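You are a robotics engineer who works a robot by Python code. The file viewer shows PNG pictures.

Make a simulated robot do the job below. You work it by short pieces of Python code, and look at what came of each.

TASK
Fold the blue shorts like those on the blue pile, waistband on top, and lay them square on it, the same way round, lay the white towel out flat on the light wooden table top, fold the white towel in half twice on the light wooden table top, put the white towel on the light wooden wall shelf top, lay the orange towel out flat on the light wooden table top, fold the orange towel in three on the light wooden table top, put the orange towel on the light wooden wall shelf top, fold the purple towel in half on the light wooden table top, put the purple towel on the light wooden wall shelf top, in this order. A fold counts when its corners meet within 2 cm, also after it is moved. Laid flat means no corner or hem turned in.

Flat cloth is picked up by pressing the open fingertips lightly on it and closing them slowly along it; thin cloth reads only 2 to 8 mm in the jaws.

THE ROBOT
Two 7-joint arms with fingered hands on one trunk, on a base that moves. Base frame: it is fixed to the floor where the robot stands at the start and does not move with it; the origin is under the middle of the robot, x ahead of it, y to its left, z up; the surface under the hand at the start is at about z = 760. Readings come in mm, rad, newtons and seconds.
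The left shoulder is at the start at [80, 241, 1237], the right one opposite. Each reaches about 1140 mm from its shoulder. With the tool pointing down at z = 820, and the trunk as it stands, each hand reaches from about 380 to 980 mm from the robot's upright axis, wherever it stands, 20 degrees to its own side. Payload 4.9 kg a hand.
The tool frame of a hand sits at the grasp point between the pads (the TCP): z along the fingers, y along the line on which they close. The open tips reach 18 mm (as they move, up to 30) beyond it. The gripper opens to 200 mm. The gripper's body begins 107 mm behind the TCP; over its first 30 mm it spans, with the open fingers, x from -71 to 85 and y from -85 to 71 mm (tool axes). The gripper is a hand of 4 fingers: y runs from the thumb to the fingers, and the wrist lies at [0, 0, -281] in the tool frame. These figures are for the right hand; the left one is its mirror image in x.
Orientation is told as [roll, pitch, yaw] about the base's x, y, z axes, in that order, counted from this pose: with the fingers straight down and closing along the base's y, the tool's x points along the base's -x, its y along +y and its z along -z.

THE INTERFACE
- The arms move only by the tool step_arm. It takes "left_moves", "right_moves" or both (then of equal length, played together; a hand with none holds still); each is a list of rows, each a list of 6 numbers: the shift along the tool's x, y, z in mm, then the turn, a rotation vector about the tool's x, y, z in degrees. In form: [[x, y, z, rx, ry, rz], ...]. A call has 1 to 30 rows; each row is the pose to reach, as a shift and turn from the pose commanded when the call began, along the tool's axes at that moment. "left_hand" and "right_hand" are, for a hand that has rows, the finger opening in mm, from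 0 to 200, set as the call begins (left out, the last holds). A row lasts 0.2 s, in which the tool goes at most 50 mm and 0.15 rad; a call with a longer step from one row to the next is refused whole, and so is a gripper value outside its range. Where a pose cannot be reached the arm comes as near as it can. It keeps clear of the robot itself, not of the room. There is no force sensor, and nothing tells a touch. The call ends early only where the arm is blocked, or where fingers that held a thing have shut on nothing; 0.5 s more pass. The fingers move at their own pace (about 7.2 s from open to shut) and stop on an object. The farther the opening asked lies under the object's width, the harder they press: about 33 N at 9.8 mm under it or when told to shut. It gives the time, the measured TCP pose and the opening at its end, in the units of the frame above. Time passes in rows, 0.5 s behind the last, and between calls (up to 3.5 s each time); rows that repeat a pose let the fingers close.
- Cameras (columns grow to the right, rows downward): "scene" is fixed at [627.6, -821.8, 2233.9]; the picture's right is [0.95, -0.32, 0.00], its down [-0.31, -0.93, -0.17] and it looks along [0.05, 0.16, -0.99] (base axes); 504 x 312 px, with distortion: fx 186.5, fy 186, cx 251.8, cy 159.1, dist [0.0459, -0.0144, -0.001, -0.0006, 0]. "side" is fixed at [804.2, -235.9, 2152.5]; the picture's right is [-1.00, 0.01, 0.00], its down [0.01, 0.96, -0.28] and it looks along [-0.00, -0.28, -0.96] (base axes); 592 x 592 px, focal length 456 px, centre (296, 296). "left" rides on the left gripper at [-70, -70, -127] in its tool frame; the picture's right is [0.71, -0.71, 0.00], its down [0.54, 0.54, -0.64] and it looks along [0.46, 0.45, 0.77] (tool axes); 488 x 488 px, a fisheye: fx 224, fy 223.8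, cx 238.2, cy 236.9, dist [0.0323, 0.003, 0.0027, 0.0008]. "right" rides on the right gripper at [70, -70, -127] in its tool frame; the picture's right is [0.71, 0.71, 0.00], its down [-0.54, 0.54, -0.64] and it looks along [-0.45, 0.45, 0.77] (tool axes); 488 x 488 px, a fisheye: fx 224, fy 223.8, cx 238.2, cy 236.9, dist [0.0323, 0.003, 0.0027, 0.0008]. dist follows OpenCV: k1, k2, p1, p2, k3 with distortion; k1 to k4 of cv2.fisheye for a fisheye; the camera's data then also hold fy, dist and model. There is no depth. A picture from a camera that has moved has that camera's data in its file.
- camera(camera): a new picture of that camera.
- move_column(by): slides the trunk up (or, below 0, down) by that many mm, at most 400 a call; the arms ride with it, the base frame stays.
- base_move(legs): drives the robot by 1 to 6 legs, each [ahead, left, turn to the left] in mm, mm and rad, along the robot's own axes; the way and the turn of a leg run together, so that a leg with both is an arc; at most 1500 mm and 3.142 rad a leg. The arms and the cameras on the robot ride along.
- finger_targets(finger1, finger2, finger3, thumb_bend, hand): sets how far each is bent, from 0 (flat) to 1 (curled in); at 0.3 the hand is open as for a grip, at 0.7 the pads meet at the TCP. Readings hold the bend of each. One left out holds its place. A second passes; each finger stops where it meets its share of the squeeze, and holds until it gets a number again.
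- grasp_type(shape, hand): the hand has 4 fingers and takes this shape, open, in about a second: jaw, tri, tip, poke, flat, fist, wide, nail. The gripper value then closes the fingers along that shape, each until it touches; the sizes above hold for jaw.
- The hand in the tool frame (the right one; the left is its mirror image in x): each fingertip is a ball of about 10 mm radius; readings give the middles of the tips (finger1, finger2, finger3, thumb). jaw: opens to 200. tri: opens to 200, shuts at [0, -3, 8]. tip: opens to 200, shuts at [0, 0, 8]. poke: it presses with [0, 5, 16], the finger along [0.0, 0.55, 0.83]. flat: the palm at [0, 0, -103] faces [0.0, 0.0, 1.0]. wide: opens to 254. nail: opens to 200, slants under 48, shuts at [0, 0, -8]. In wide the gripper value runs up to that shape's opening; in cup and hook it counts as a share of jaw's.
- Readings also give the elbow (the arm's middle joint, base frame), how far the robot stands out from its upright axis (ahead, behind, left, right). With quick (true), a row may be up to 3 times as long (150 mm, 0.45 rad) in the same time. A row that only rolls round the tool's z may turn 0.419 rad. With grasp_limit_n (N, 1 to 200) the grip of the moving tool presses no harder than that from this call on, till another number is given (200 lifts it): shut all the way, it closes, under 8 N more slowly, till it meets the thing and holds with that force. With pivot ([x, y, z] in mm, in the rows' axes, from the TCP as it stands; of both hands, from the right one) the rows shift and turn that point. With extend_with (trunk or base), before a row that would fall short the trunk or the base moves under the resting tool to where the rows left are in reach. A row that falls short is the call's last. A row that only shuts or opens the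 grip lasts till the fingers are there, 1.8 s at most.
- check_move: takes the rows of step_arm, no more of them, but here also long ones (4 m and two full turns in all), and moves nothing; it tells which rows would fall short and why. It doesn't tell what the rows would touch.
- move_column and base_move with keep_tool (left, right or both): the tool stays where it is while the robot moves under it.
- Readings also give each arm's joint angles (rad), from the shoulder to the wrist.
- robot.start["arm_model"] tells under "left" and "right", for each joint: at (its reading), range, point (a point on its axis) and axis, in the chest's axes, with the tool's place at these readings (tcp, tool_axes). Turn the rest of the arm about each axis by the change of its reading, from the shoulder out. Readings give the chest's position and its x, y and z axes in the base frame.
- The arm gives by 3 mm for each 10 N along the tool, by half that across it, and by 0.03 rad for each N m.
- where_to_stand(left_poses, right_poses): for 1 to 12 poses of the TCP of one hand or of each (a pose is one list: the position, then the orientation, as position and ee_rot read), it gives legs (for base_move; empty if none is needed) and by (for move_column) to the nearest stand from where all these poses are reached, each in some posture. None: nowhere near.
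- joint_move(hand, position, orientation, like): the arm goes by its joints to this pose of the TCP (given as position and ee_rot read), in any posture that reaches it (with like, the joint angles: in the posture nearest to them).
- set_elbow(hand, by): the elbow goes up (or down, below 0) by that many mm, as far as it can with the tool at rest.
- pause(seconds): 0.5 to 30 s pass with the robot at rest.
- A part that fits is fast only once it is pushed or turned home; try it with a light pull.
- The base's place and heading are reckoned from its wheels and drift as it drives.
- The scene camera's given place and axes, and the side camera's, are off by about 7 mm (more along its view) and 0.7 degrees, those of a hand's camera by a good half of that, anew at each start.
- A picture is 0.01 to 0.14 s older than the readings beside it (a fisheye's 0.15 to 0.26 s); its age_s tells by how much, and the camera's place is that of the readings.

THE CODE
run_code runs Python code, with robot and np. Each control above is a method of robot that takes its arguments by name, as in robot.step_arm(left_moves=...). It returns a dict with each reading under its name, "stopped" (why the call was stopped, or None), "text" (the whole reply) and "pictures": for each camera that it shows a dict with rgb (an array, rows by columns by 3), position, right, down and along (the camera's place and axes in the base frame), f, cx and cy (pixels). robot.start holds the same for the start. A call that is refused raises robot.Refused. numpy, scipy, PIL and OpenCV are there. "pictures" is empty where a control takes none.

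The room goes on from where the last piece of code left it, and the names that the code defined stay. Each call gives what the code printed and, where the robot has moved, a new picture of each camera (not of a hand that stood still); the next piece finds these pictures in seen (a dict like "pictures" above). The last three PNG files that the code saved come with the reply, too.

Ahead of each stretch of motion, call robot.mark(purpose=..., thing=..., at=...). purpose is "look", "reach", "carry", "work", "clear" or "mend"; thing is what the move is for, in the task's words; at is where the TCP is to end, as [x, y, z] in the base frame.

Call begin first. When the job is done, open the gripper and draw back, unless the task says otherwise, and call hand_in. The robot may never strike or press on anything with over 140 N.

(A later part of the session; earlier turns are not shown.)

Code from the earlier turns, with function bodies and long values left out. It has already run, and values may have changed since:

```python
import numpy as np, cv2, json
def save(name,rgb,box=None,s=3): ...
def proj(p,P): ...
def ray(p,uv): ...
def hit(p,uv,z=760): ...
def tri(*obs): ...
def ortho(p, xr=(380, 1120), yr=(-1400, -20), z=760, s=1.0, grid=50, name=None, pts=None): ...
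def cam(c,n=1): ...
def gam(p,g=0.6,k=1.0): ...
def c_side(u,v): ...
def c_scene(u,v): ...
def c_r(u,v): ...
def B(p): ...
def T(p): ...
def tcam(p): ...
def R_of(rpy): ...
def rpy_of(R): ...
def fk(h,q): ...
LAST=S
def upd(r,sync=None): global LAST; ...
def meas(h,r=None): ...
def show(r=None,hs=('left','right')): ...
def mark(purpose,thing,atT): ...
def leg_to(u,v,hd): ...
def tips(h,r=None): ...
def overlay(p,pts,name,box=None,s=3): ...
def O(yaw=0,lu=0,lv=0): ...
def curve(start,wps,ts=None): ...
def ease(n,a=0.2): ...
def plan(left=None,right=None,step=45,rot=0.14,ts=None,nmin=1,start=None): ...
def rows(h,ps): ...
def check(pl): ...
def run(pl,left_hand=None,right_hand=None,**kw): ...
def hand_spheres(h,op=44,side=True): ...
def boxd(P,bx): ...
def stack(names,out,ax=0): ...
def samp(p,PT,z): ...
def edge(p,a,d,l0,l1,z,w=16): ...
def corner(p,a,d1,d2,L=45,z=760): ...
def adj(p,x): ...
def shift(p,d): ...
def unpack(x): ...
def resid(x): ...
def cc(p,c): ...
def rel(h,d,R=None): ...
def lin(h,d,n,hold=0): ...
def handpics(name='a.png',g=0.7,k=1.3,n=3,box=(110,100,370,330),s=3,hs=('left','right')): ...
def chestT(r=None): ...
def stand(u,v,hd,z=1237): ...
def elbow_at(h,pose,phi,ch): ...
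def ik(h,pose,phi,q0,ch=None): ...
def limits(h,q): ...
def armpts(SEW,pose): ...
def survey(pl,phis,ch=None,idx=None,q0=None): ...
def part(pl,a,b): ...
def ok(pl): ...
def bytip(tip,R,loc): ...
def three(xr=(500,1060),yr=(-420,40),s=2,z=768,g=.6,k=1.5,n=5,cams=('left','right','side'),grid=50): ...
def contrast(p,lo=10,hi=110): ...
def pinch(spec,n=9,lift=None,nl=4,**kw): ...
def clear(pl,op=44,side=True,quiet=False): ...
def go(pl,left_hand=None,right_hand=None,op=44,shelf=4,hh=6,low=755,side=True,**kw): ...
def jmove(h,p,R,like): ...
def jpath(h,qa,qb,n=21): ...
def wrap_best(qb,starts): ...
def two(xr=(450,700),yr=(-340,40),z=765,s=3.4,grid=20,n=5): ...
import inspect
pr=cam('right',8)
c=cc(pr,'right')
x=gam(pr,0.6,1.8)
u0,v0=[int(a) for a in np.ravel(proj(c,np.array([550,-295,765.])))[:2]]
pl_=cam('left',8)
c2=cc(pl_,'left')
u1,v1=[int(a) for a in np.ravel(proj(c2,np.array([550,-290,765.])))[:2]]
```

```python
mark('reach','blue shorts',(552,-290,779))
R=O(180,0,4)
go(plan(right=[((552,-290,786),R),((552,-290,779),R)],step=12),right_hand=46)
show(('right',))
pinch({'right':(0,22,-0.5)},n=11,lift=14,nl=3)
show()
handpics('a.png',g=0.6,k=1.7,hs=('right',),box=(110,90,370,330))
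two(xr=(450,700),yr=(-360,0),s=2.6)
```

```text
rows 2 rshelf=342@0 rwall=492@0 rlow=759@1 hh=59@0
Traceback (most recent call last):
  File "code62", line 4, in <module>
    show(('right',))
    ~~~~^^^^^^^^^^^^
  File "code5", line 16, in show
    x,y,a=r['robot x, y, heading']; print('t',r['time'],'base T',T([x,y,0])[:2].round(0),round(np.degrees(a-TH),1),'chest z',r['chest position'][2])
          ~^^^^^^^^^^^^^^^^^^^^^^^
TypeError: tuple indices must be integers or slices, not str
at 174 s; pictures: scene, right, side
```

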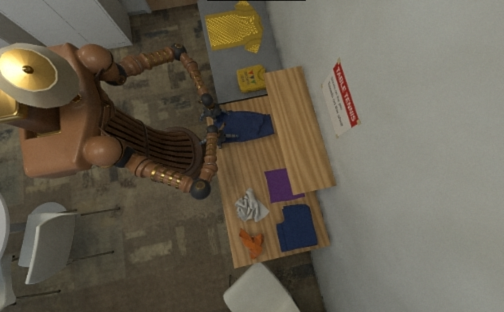

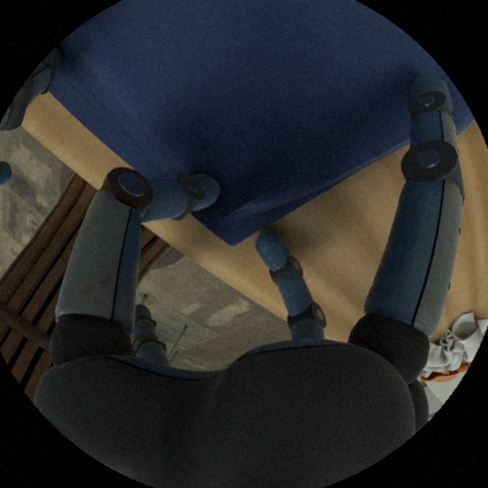

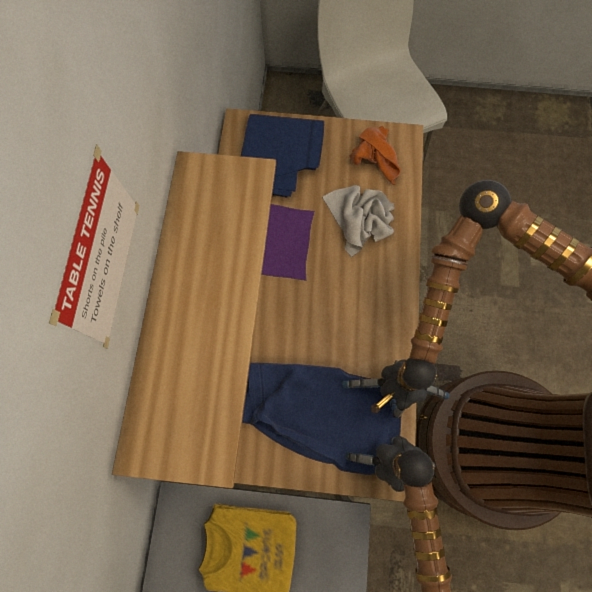

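```python
show(hs=('right',))
pinch({'right':(0,22,-0.5)},n=11,lift=14,nl=3)
show()
handpics('a.png',g=0.6,k=1.7,hs=('right',),box=(110,90,370,330))
```

```text
t 173.9 base T [   4. -175.] -0.1 chest z 1244.3
right: T [ 551.9 -289.6  780.9] rpy [  -3.8    0.1 -179.9] open 47.7 elbow [ 452. -675. 1232.] q [ 0.69  1.58 -2.02  2.08 -1.79  1.11 -0.15] err [-0.1  0.4  1.9]
   tips [[146.1, 0.1, -13.8], [-0.6, 33.1, 6.9], [-146.4, -0.3, -13.2], [0.2, -33.2, 7.2]] [0.0, 0.61, 0.0, 0.61]
t 177.4 base T [   4. -175.] -0.1 chest z 1244.2
left: T [556.7 -94.  787.8] rpy [   0.1    0.  -179.9] open 2.6 elbow [ 422.  300. 1059.] q [ 0.72  1.16 -1.71  2.04  1.14 -1.64 -0.23] err [-0.3 -0.   0.8]
   tips [[-114.7, -0.7, 6.2], [0.0, 11.7, 8.0], [115.4, 0.2, 6.0], [-0.8, -10.8, 7.3]] [0.26, 0.69, 0.26, 0.7]
right: T [ 565.5 -253.3  792.5] rpy [  -3.8    0.1 -179.9] open 8.6 elbow [ 472. -646. 1233.] q [ 0.62  1.58 -1.98  2.03 -1.75  1.13 -0.13] err [-0.5  0.7 -0. ]
   tips [[116.2, 0.3, 5.9], [0.3, 10.3, 6.7], [-116.5, 0.4, 6.4], [-0.3, -11.3, 5.1]] [0.26, 0.7, 0.26, 0.67]
at 177 s; pictures: scene, right, side, a.png
```

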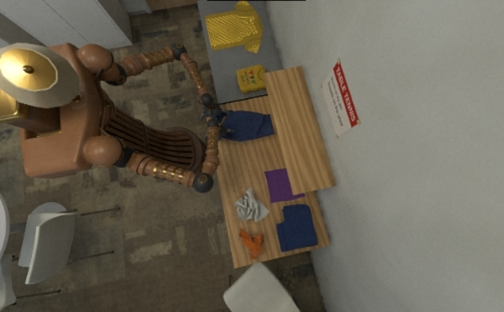

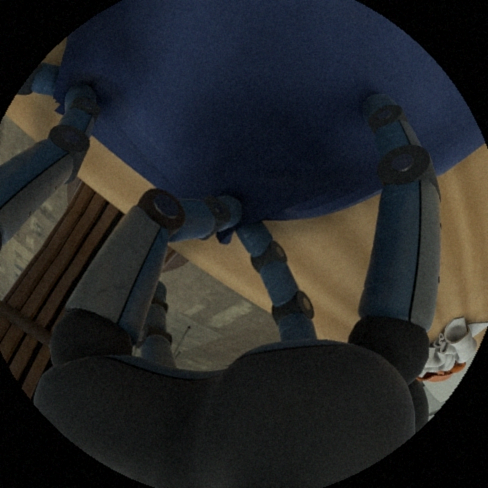

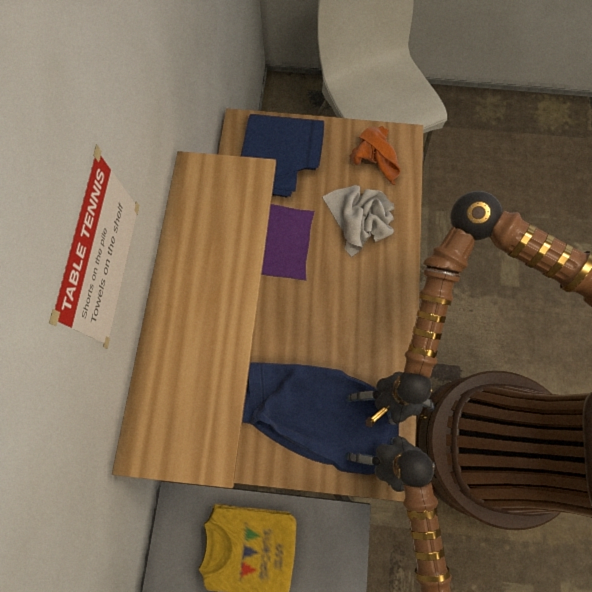

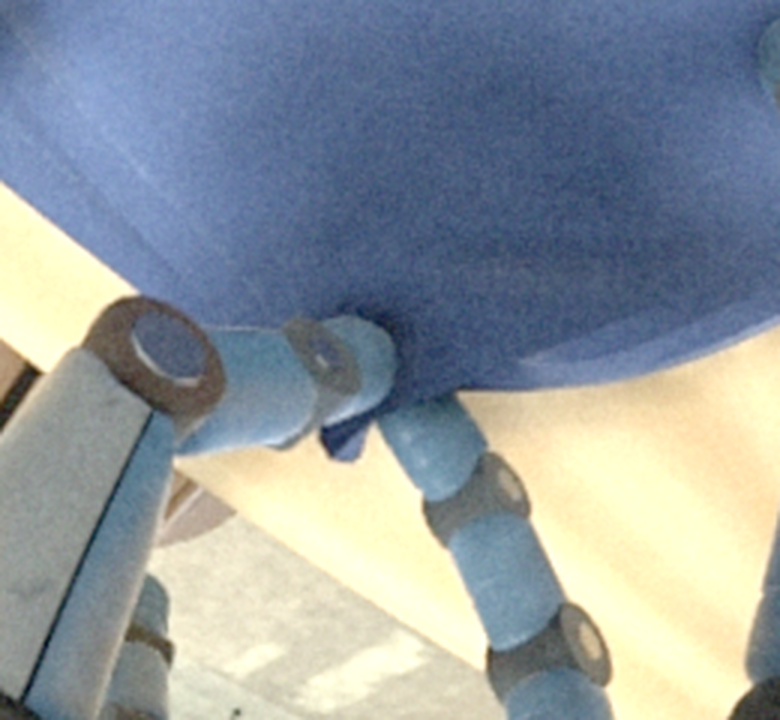

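```python
r=LAST
print({k:v for k,v in r.items() if k not in('text','pictures')})
RL=O(180);RR=O(180,0,2)
pl=plan(left=[((540,-110,950),RL),((452,-150,1245),RL)],right=[((537,-282,950),RR),((449,-322,1245),RR)],step=40)
print(clear(pl)); print(check(pl))
```

```text
{'stopped': None, 'time': 177.4, 'left_position': [543.6, -152.4, 787.8], 'left_ee_rot': [0.002, 0.0, 3.037], 'left_opening': 2.6, 'left_shape': 'tip', 'left_bend': [0.26, 0.69, 0.26, 0.7], 'left_fingertips': [[-114.7, -0.7, 6.2], [0.0, 11.7, 8.0], [115.4, 0.2, 6.0], [-0.8, -10.8, 7.3]], 'left_joint angles': [0.716, 1.157, -1.709, 2.042, 1.138, -1.639, -0.229], 'left_elbow': [451.0, 254.0, 1059.0], 'right_position': [535.5, -311.7, 792.5], 'right_ee_rot': [-0.066, 0.002, 3.037], 'right_opening': 8.6, 'right_shape': 'tip', 'right_bend': [0.26, 0.7, 0.26, 0.67], 'right_fingertips': [[116.2, 0.3, 5.9], [0.3, 10.3, 6.7], [-116.5, 0.4, 6.4], [-0.3, -11.3, 5.1]], 'right_joint angles': [0.616, 1.581, -1.983, 2.032, -1.749, 1.131, -0.129], 'right_elbow': [401.0, -692.0, 1233.0], "right joints allow a turn about the tool's z of": [3.491, -2.793], 'trunk travel left (down, up)': [-262.0, 578.0], 'robot x, y, heading': [-14.2, -174.9, -0.108], 'stands out': [690.0, 300.0, 560.0, 550.0], 'chest position': [-6.8, -176.0, 1244.2], 'chest axes': [[0.9941, -0.1088, -0.0047], [0.1088, 0.9941, 0.0], [0.0047, -0.0005, 1.0]]}
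rows 15 lshelf=269@6 lwall=488@0 llow=782@0 rshelf=275@6 rwall=480@0 rlow=785@0 hh=27@0
{('l', 'shelf'): (269, 6), ('l', 'wall'): (488, 0), ('l', 'low'): (782, 0), ('r', 'shelf'): (275, 6), ('r', 'wall'): (480, 0), ('r', 'low'): (785, 0), 'hh': (27, 0)}
every row is in reach
left fingertips at the last pose, as now bent (base frame): [[319.0, -185.0, 1239.0], [431.0, -209.0, 1237.0], [548.0, -209.0, 1239.0], [435.0, -187.0, 1237.0]]
right fingertips at the last pose, as now bent (base frame): [[527.0, -378.0, 1240.0], [411.0, -376.0, 1238.0], [297.0, -354.0, 1239.0], [413.0, -355.0, 1240.0]]
None
at 177 s; pictures: scene, side
```

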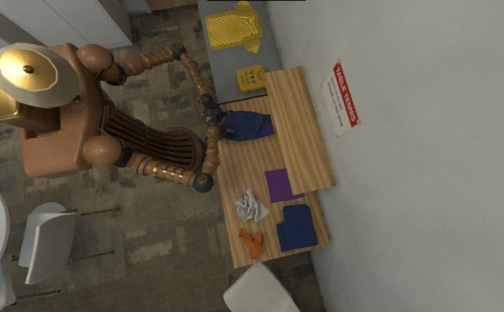

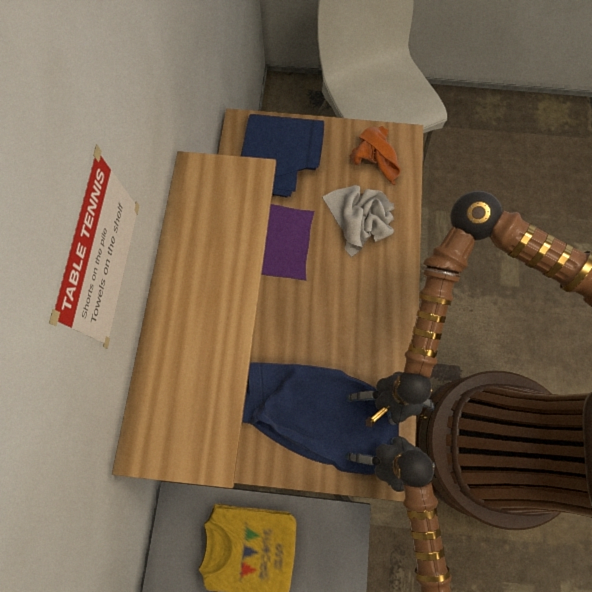

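```python
show()
mark('work','blue shorts',(450,-236,1245))
pl=plan(left=[((556,-96,830),RL),((545,-110,960),RL)],right=[((553,-268,830),RR),((542,-282,960),RR)],step=35)
go(pl)
show()
handpics('a.png',g=0.6,k=1.7,box=(0,0,488,488),s=1.6)
```

```text
t 177.4 base T [   4. -175.] -0.1 chest z 1244.2
left: T [556.7 -94.  787.8] rpy [   0.1    0.  -179.9] open 2.6 elbow [ 422.  300. 1059.] q [ 0.72  1.16 -1.71  2.04  1.14 -1.64 -0.23] err [-0.3 -0.   0.8]
   tips [[-114.7, -0.7, 6.2], [0.0, 11.7, 8.0], [115.4, 0.2, 6.0], [-0.8, -10.8, 7.3]] [0.26, 0.69, 0.26, 0.7]
right: T [ 565.5 -253.3  792.5] rpy [  -3.8    0.1 -179.9] open 8.6 elbow [ 472. -646. 1233.] q [ 0.62  1.58 -1.98  2.03 -1.75  1.13 -0.13] err [-0.5  0.7 -0. ]
   tips [[116.2, 0.3, 5.9], [0.3, 10.3, 6.7], [-116.5, 0.4, 6.4], [-0.3, -11.3, 5.1]] [0.26, 0.7, 0.26, 0.67]
rows 6 lshelf=270@5 lwall=487@0 llow=787@0 rshelf=273@5 rwall=485@0 rlow=789@0 hh=29@0
t 179.1 base T [   4. -175.] -0.1 chest z 1244.4
left: T [ 544.9 -110.5  959.9] rpy [  0.   0. 180.] open 2.6 elbow [ 468.  296. 1194.] q [ 0.64  1.45 -1.5   2.14  1.5  -1.7  -0.07] err [-0.1 -0.5 -0.1]
   tips [[-114.7, -0.7, 6.2], [0.0, 11.7, 8.0], [115.4, 0.2, 6.0], [-0.8, -10.8, 7.3]] [0.26, 0.69, 0.26, 0.7]
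right: T [ 541.  -281.4  960.1] rpy [ -1.9   0.2 180. ] open 8.6 elbow [ 435. -681. 1342.] q [ 0.74  1.8  -1.72  2.2  -1.46  1.28 -0.14] err [-1.   0.6  0.1]
   tips [[116.2, 0.3, 5.9], [0.3, 10.3, 6.7], [-116.5, 0.4, 6.4], [-0.3, -11.3, 5.1]] [0.26, 0.7, 0.26, 0.67]
Traceback (most recent call last):
  File "code65", line 6, in <module>
    handpics('a.png',g=0.6,k=1.7,box=(0,0,488,488),s=1.6)
    ~~~~~~~~^^^^^^^^^^^^^^^^^^^^^^^^^^^^^^^^^^^^^^^^^^^^^
  File "code14", line 9, in handpics
    p=cam(h,n); im=Image.fromarray(gam(p,g,k)['rgb']).crop(box); a.append(np.array(im.resize((im.width*s,im.height*s),Image.LANCZOS)))
                                                                                   ~~~~~~~~~^^^^^^^^^^^^^^^^^^^^^^^^^^^^^^^^^^^^^^^^
TypeError: 'float' object cannot be interpreted as an integer
at 179 s; pictures: scene, right, left, side
```

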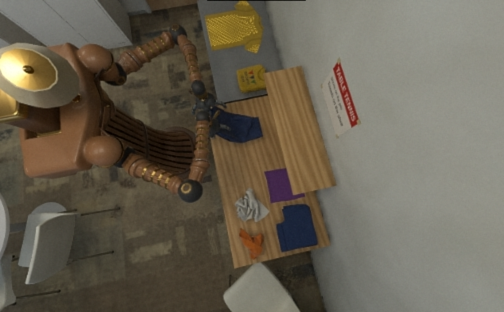

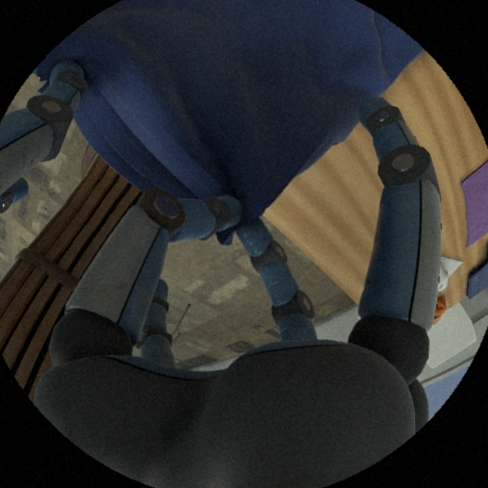

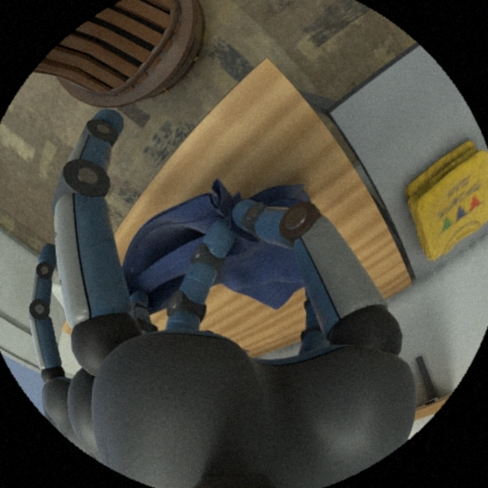

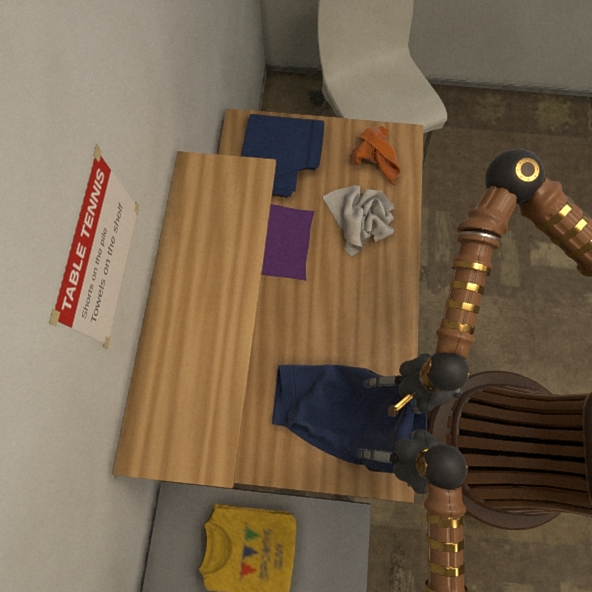

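```python
def hp(h,name,g=0.6,k=1.7,box=(0,0,488,488),s=2,n=4):
    p=cam(h,n); save(name,gam(p,g,k)['rgb'],box,s); return p
a=hp('left','a.png',box=(90,130,350,340),s=4); b=hp('right','b.png',box=(20,0,420,300),s=3)
```

```text
at 180 s; pictures: a.png, b.png
```

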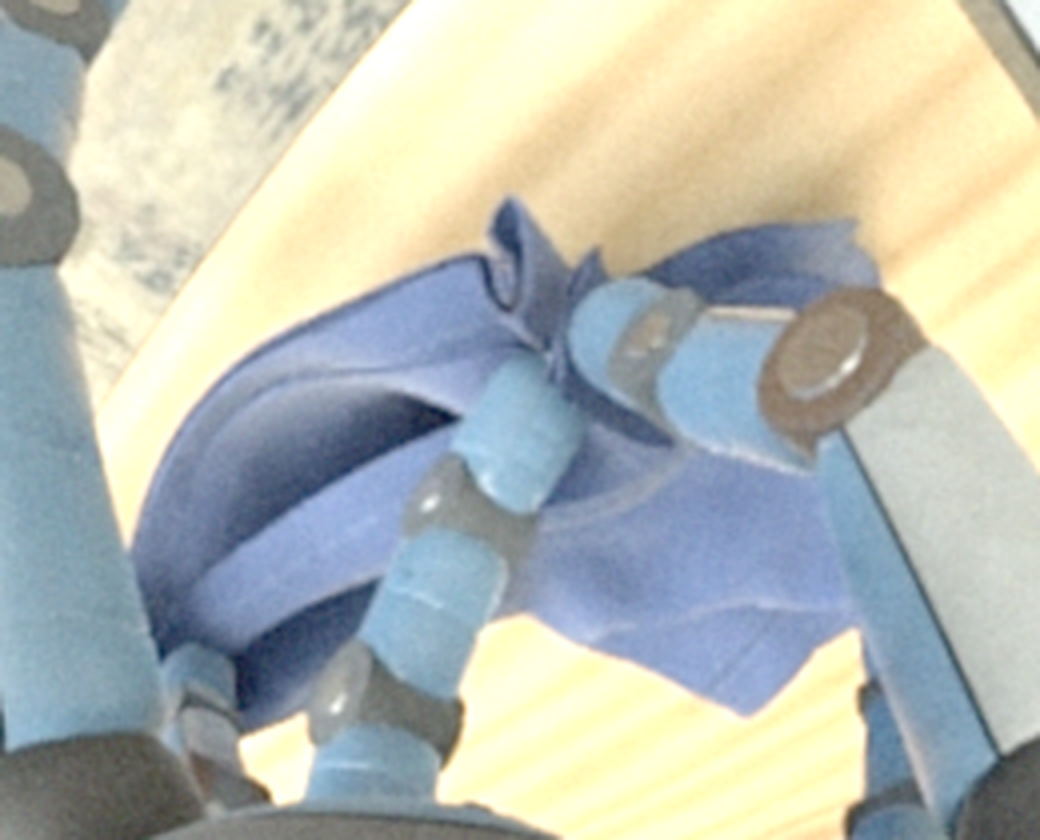

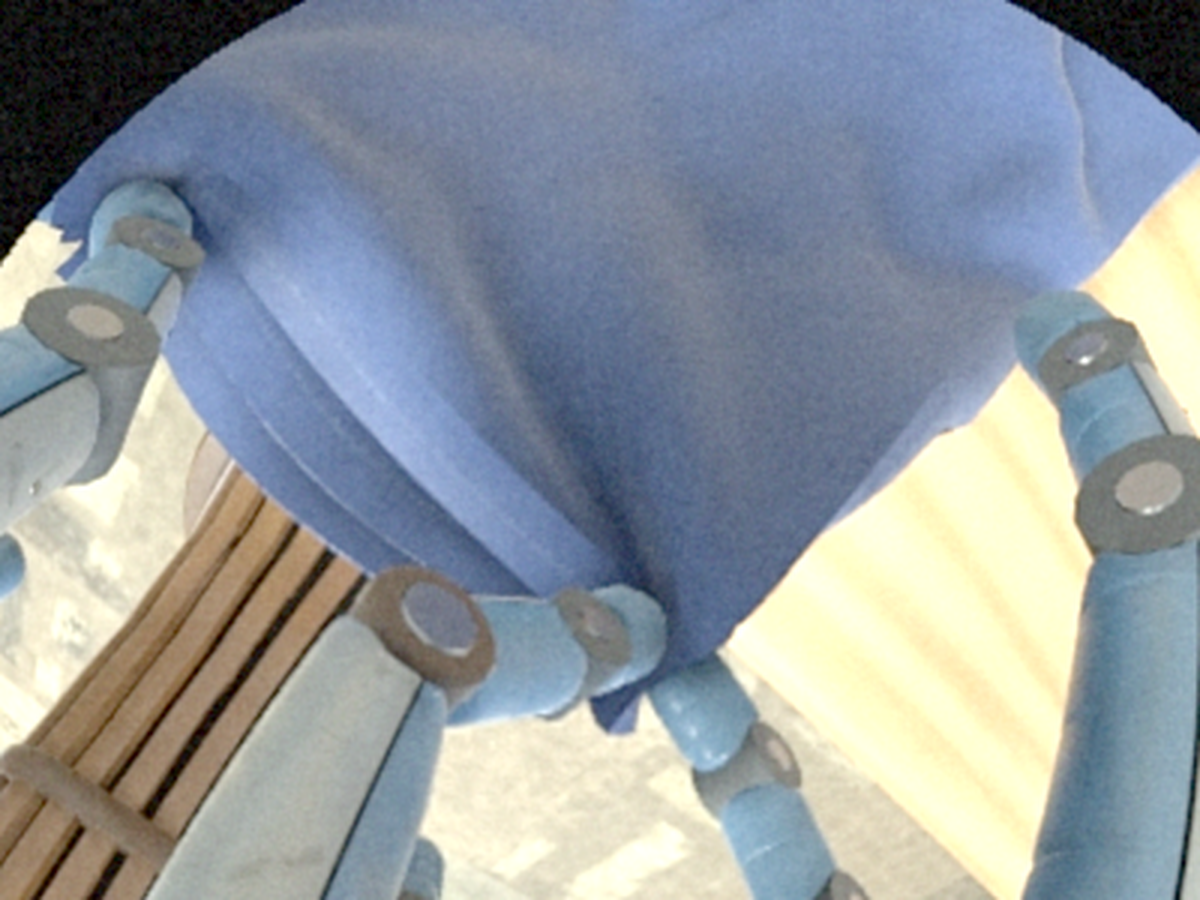

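```python
pl=plan(left=[((520,-122,1100),RL),((465,-145,1250),RL)],right=[((517,-302,1100),RR),((462,-327,1250),RR)],step=32)
go(pl)
show()
a=hp('left','a.png',box=(60,100,380,380),s=3); b=hp('right','b.png',box=(20,0,420,330),s=3)
p=cam('scene',6); save('c.png',gam(p,0.6,1.6)['rgb'],(150,70,290,170),7)
```

```text
rows 12 lshelf=259@2 lwall=500@0 llow=953@0 rshelf=262@2 rwall=503@0 rlow=952@0 hh=34@0
t 183.0 base T [   4. -175.] -0.1 chest z 1244.2
left: T [ 465.2 -145.1 1250.6] rpy [  0.1  -0.1 180. ] open 2.6 elbow [ 456.  255. 1417.] q [ 0.56  1.92 -1.08  2.06  2.12 -1.8   0.08] err [ 0.2 -0.1  0.6]
   tips [[-114.7, -0.7, 6.2], [0.0, 11.7, 8.0], [115.4, 0.2, 6.0], [-0.8, -10.8, 7.3]] [0.26, 0.69, 0.26, 0.7]
right: T [ 461.4 -326.  1249.7] rpy [ -1.9   0.2 180. ] open 8.6 elbow [ 349. -724. 1439.] q [ 0.95  1.97 -1.03  2.17 -0.93  1.7  -0.18] err [-0.6  1.  -0.3]
   tips [[116.2, 0.3, 5.9], [0.3, 10.3, 6.7], [-116.5, 0.4, 6.4], [-0.3, -11.3, 5.1]] [0.26, 0.7, 0.26, 0.67]
at 186 s; pictures: scene, right, left, side, a.png, b.png, c.png
```

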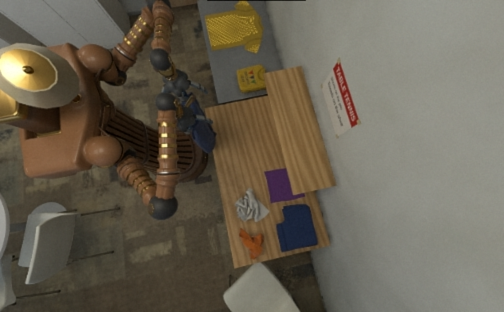

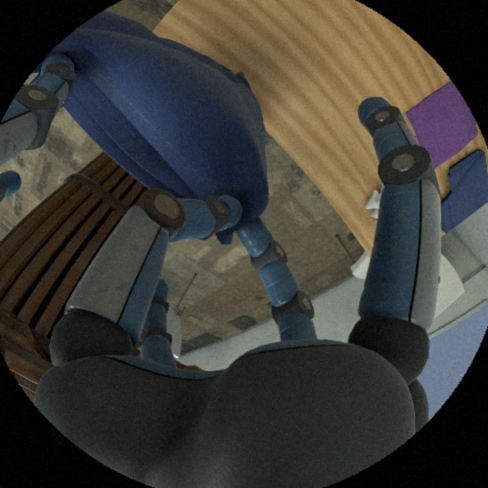

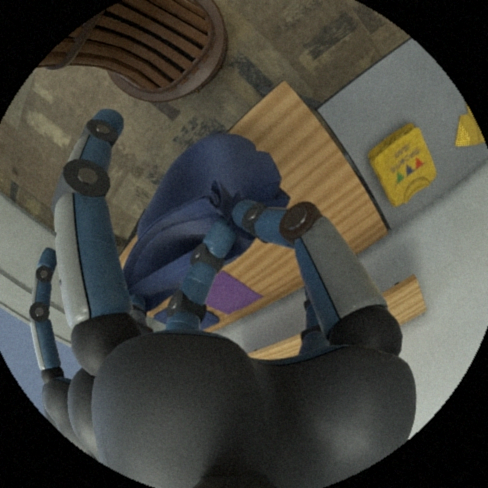

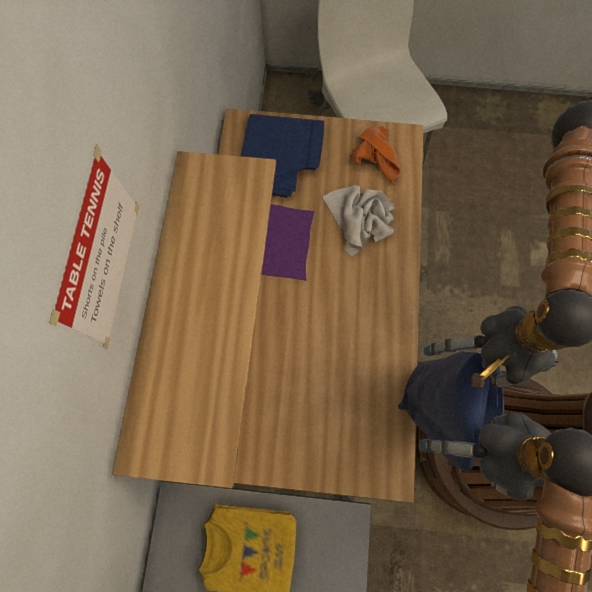

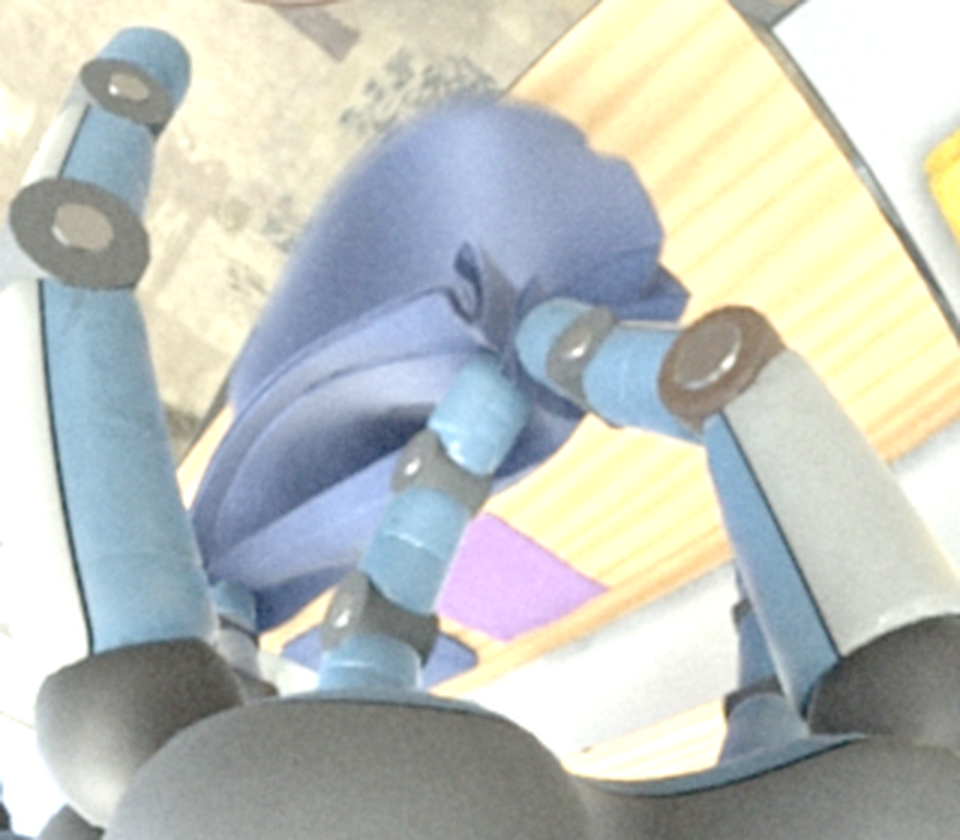

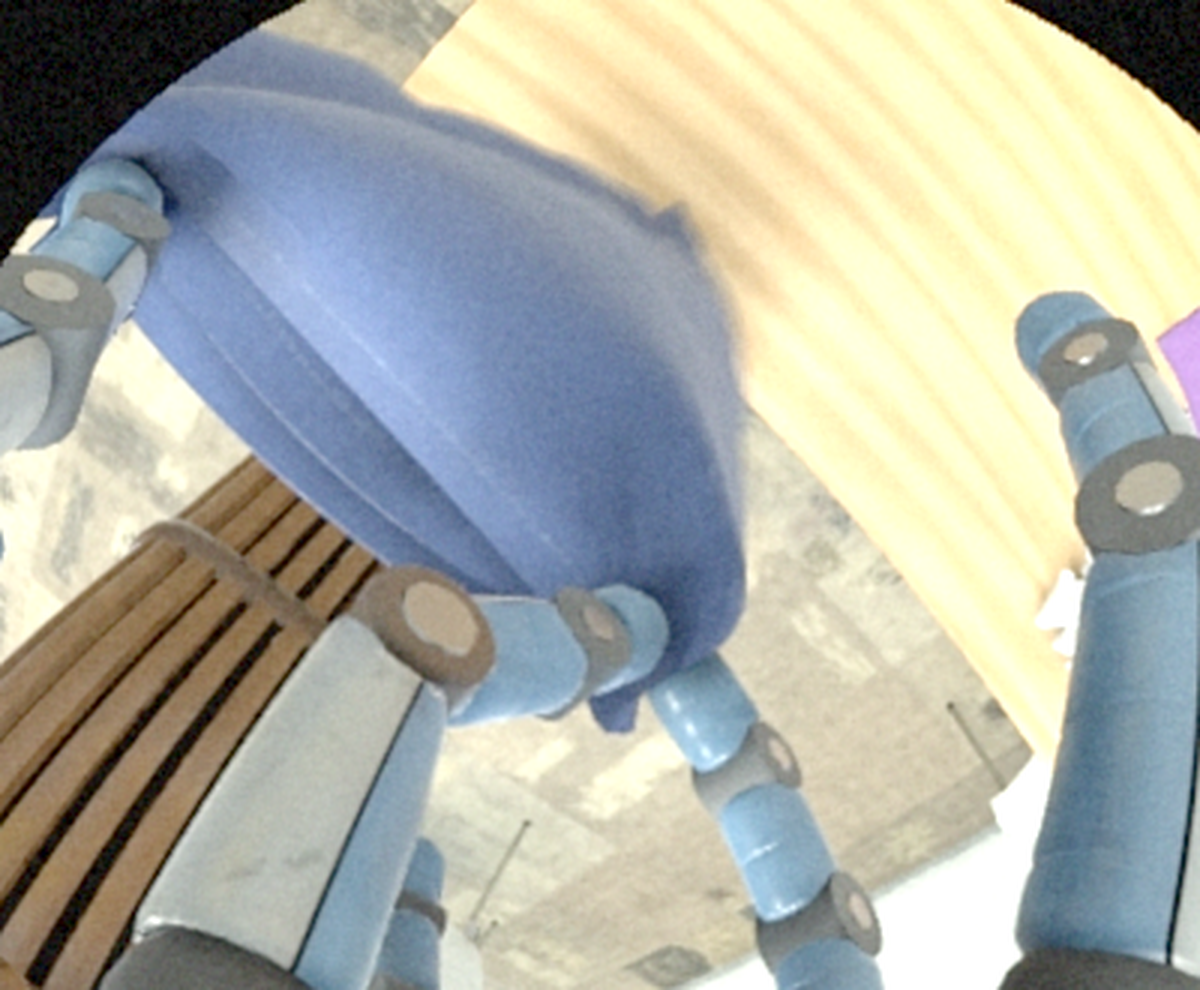

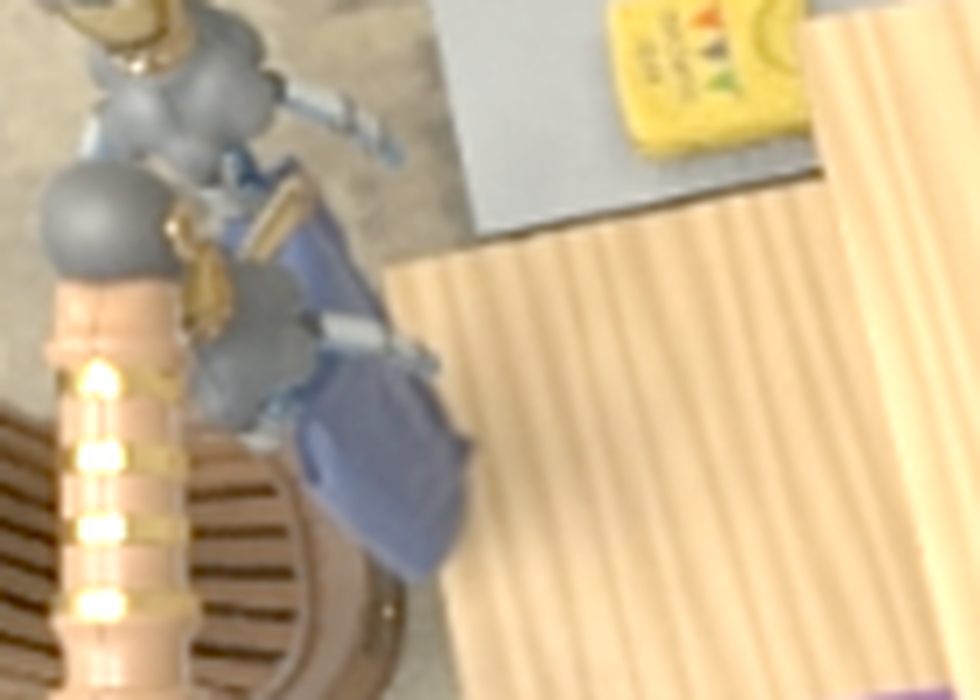

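```python
p=cam('side',6); save('c.png',gam(p,0.6,1.6)['rgb'],(380,320,540,500),6)
a=hp('left','a.png',box=(120,110,320,310),s=5); b=hp('right','b.png',box=(20,0,300,260),s=4)
```

```text
at 186 s; pictures: c.png, a.png, b.png
```

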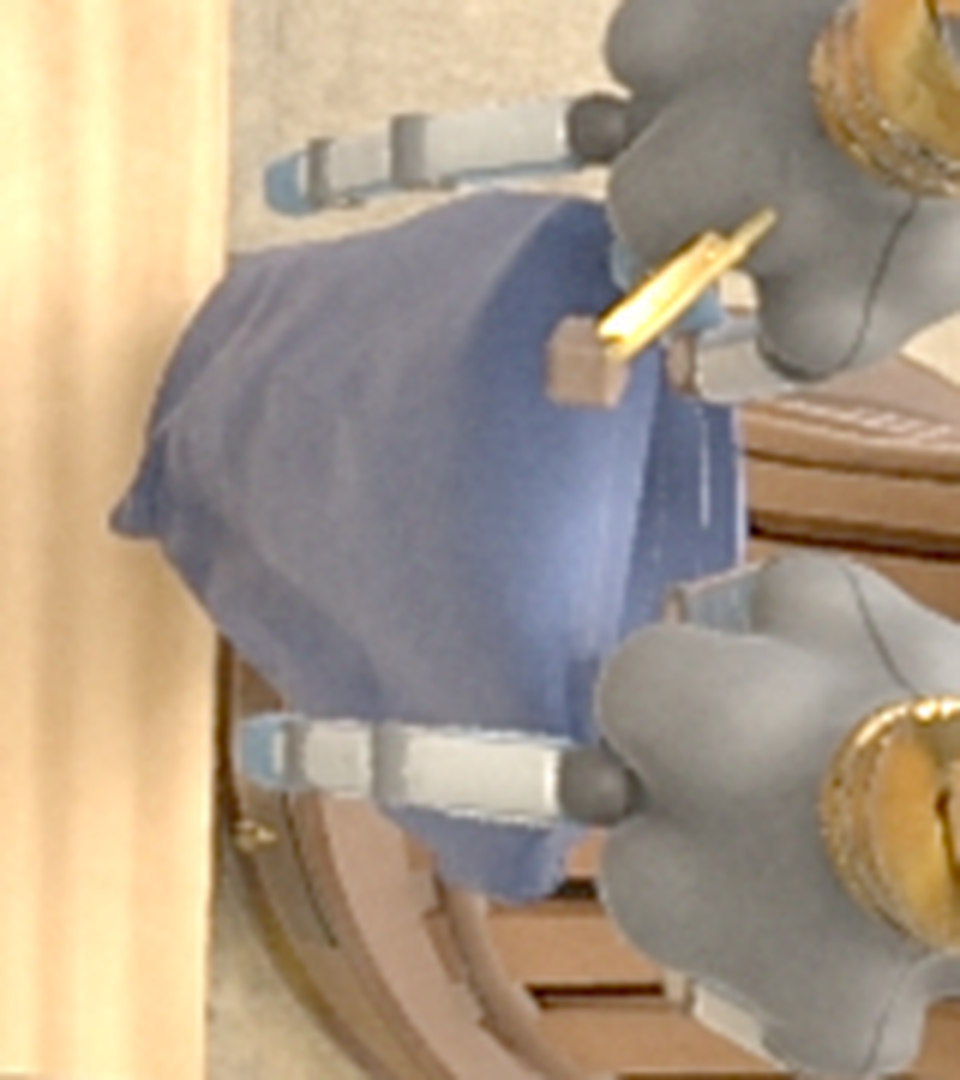

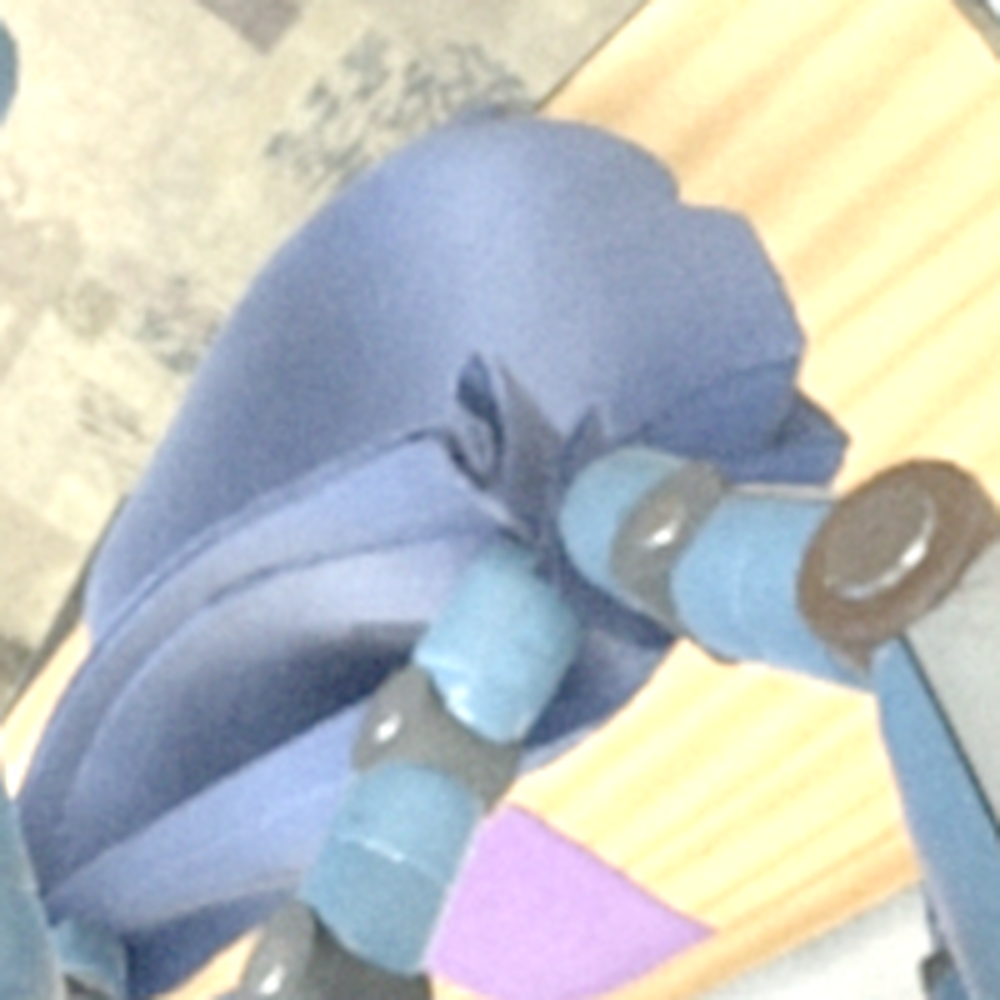

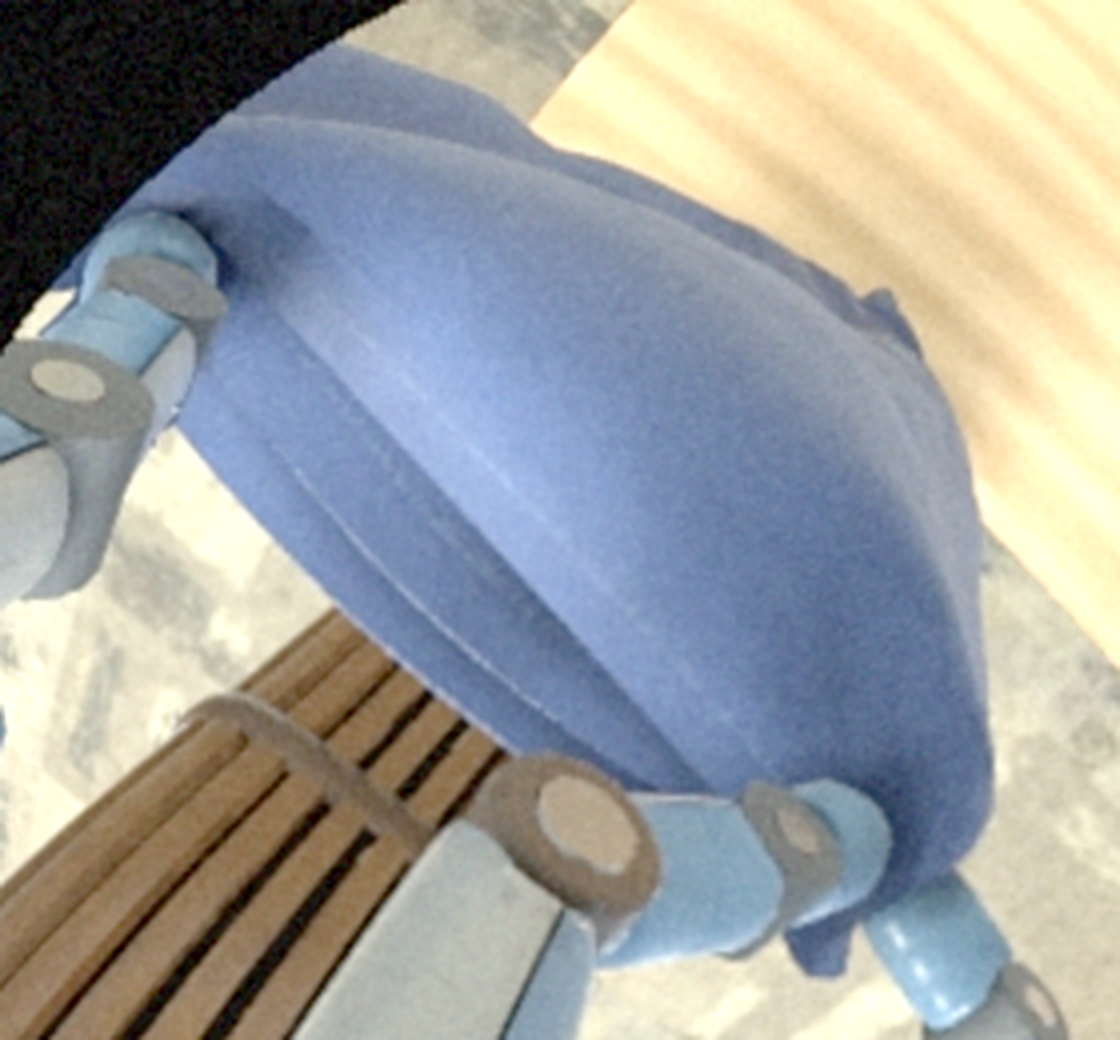

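```python
print(hit(cc(p,'side'),(398,407),810))
from scipy.interpolate import CubicSpline, PchipInterpolator
def spl(P,step=35):
    P=np.array(P,float); d=np.r_[0,np.cumsum(np.linalg.norm(np.diff(P,axis=0),axis=1))]
    f=PchipInterpolator(d,P); n=int(np.ceil(d[-1]/step)); return f(np.linspace(0,d[-1],n+1))[1:]
W=spl([(465,1250),(420,1240),(397,1195),(393,1110),(402,1045),(445,1000),(530,950),(700,880)],step=34)
Lw=[((u+1.5,-145,z),RL) for u,z in W]; Rw=[((u-1.5,-327,z),RR) for u,z in W]
pl=plan(left=Lw,right=Rw,step=45)
print(len(W)); clear(pl); check(pl)
```

```text
[ 542.46166381 -242.52481133  810.        ]
18
rows 16 lshelf=186@15 lwall=342@15 llow=862@15 rshelf=171@15 rwall=346@15 rlow=861@15 hh=43@15
every row is in reach
left fingertips at the last pose, as now bent (base frame): [[568.0, -206.0, 874.0], [680.0, -230.0, 872.0], [797.0, -231.0, 874.0], [683.0, -208.0, 872.0]]
right fingertips at the last pose, as now bent (base frame): [[775.0, -410.0, 875.0], [659.0, -408.0, 873.0], [545.0, -386.0, 875.0], [661.0, -387.0, 875.0]]
at 186 s; pictures: scene, side
```

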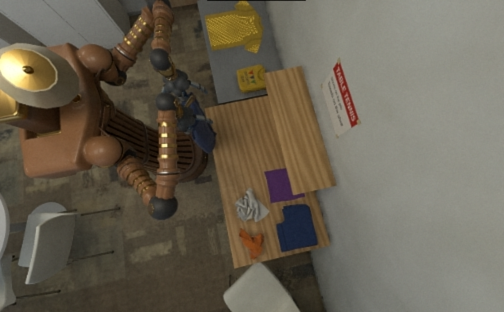

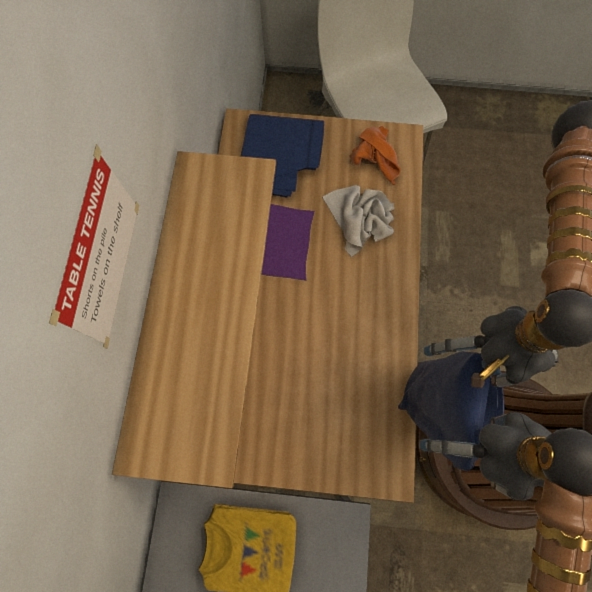

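```python
mark('work','blue shorts',(700,-236,880))
run(pl)
show()
p=cam('side',6); save('c.png',gam(p,0.6,1.6)['rgb'],(290,320,490,520),5)
a=hp('left','a.png',box=(0,0,400,400),s=2); b=hp('right','b.png',box=(0,0,400,400),s=2)
```

```text
t 189.3 base T [   4. -175.] -0.1 chest z 1242.8
left: T [ 701.  -144.9  879.6] rpy [  0.1  -0.3 180. ] open 2.6 elbow [ 507.  221. 1223.] q [ 0.45  1.54 -1.71  1.64  1.53 -1.43 -0.38] err [-0.5  0.1 -0.4]
   tips [[-114.7, -0.7, 6.2], [0.0, 11.7, 8.0], [115.4, 0.2, 6.0], [-0.8, -10.8, 7.3]] [0.26, 0.69, 0.26, 0.7]
right: T [ 697.8 -326.   879.7] rpy [  -2.    -0.2 -179.9] open 8.6 elbow [ 457. -668. 1241.] q [ 0.68  1.58 -1.76  1.74 -1.58  1.35 -0.52] err [-0.7  1.  -0.3]
   tips [[116.2, 0.3, 5.9], [0.5, 9.7, 6.7], [-116.5, 0.4, 6.4], [-0.3, -11.3, 5.1]] [0.26, 0.7, 0.26, 0.67]
at 191 s; pictures: scene, right, left, side, c.png, a.png, b.png
```

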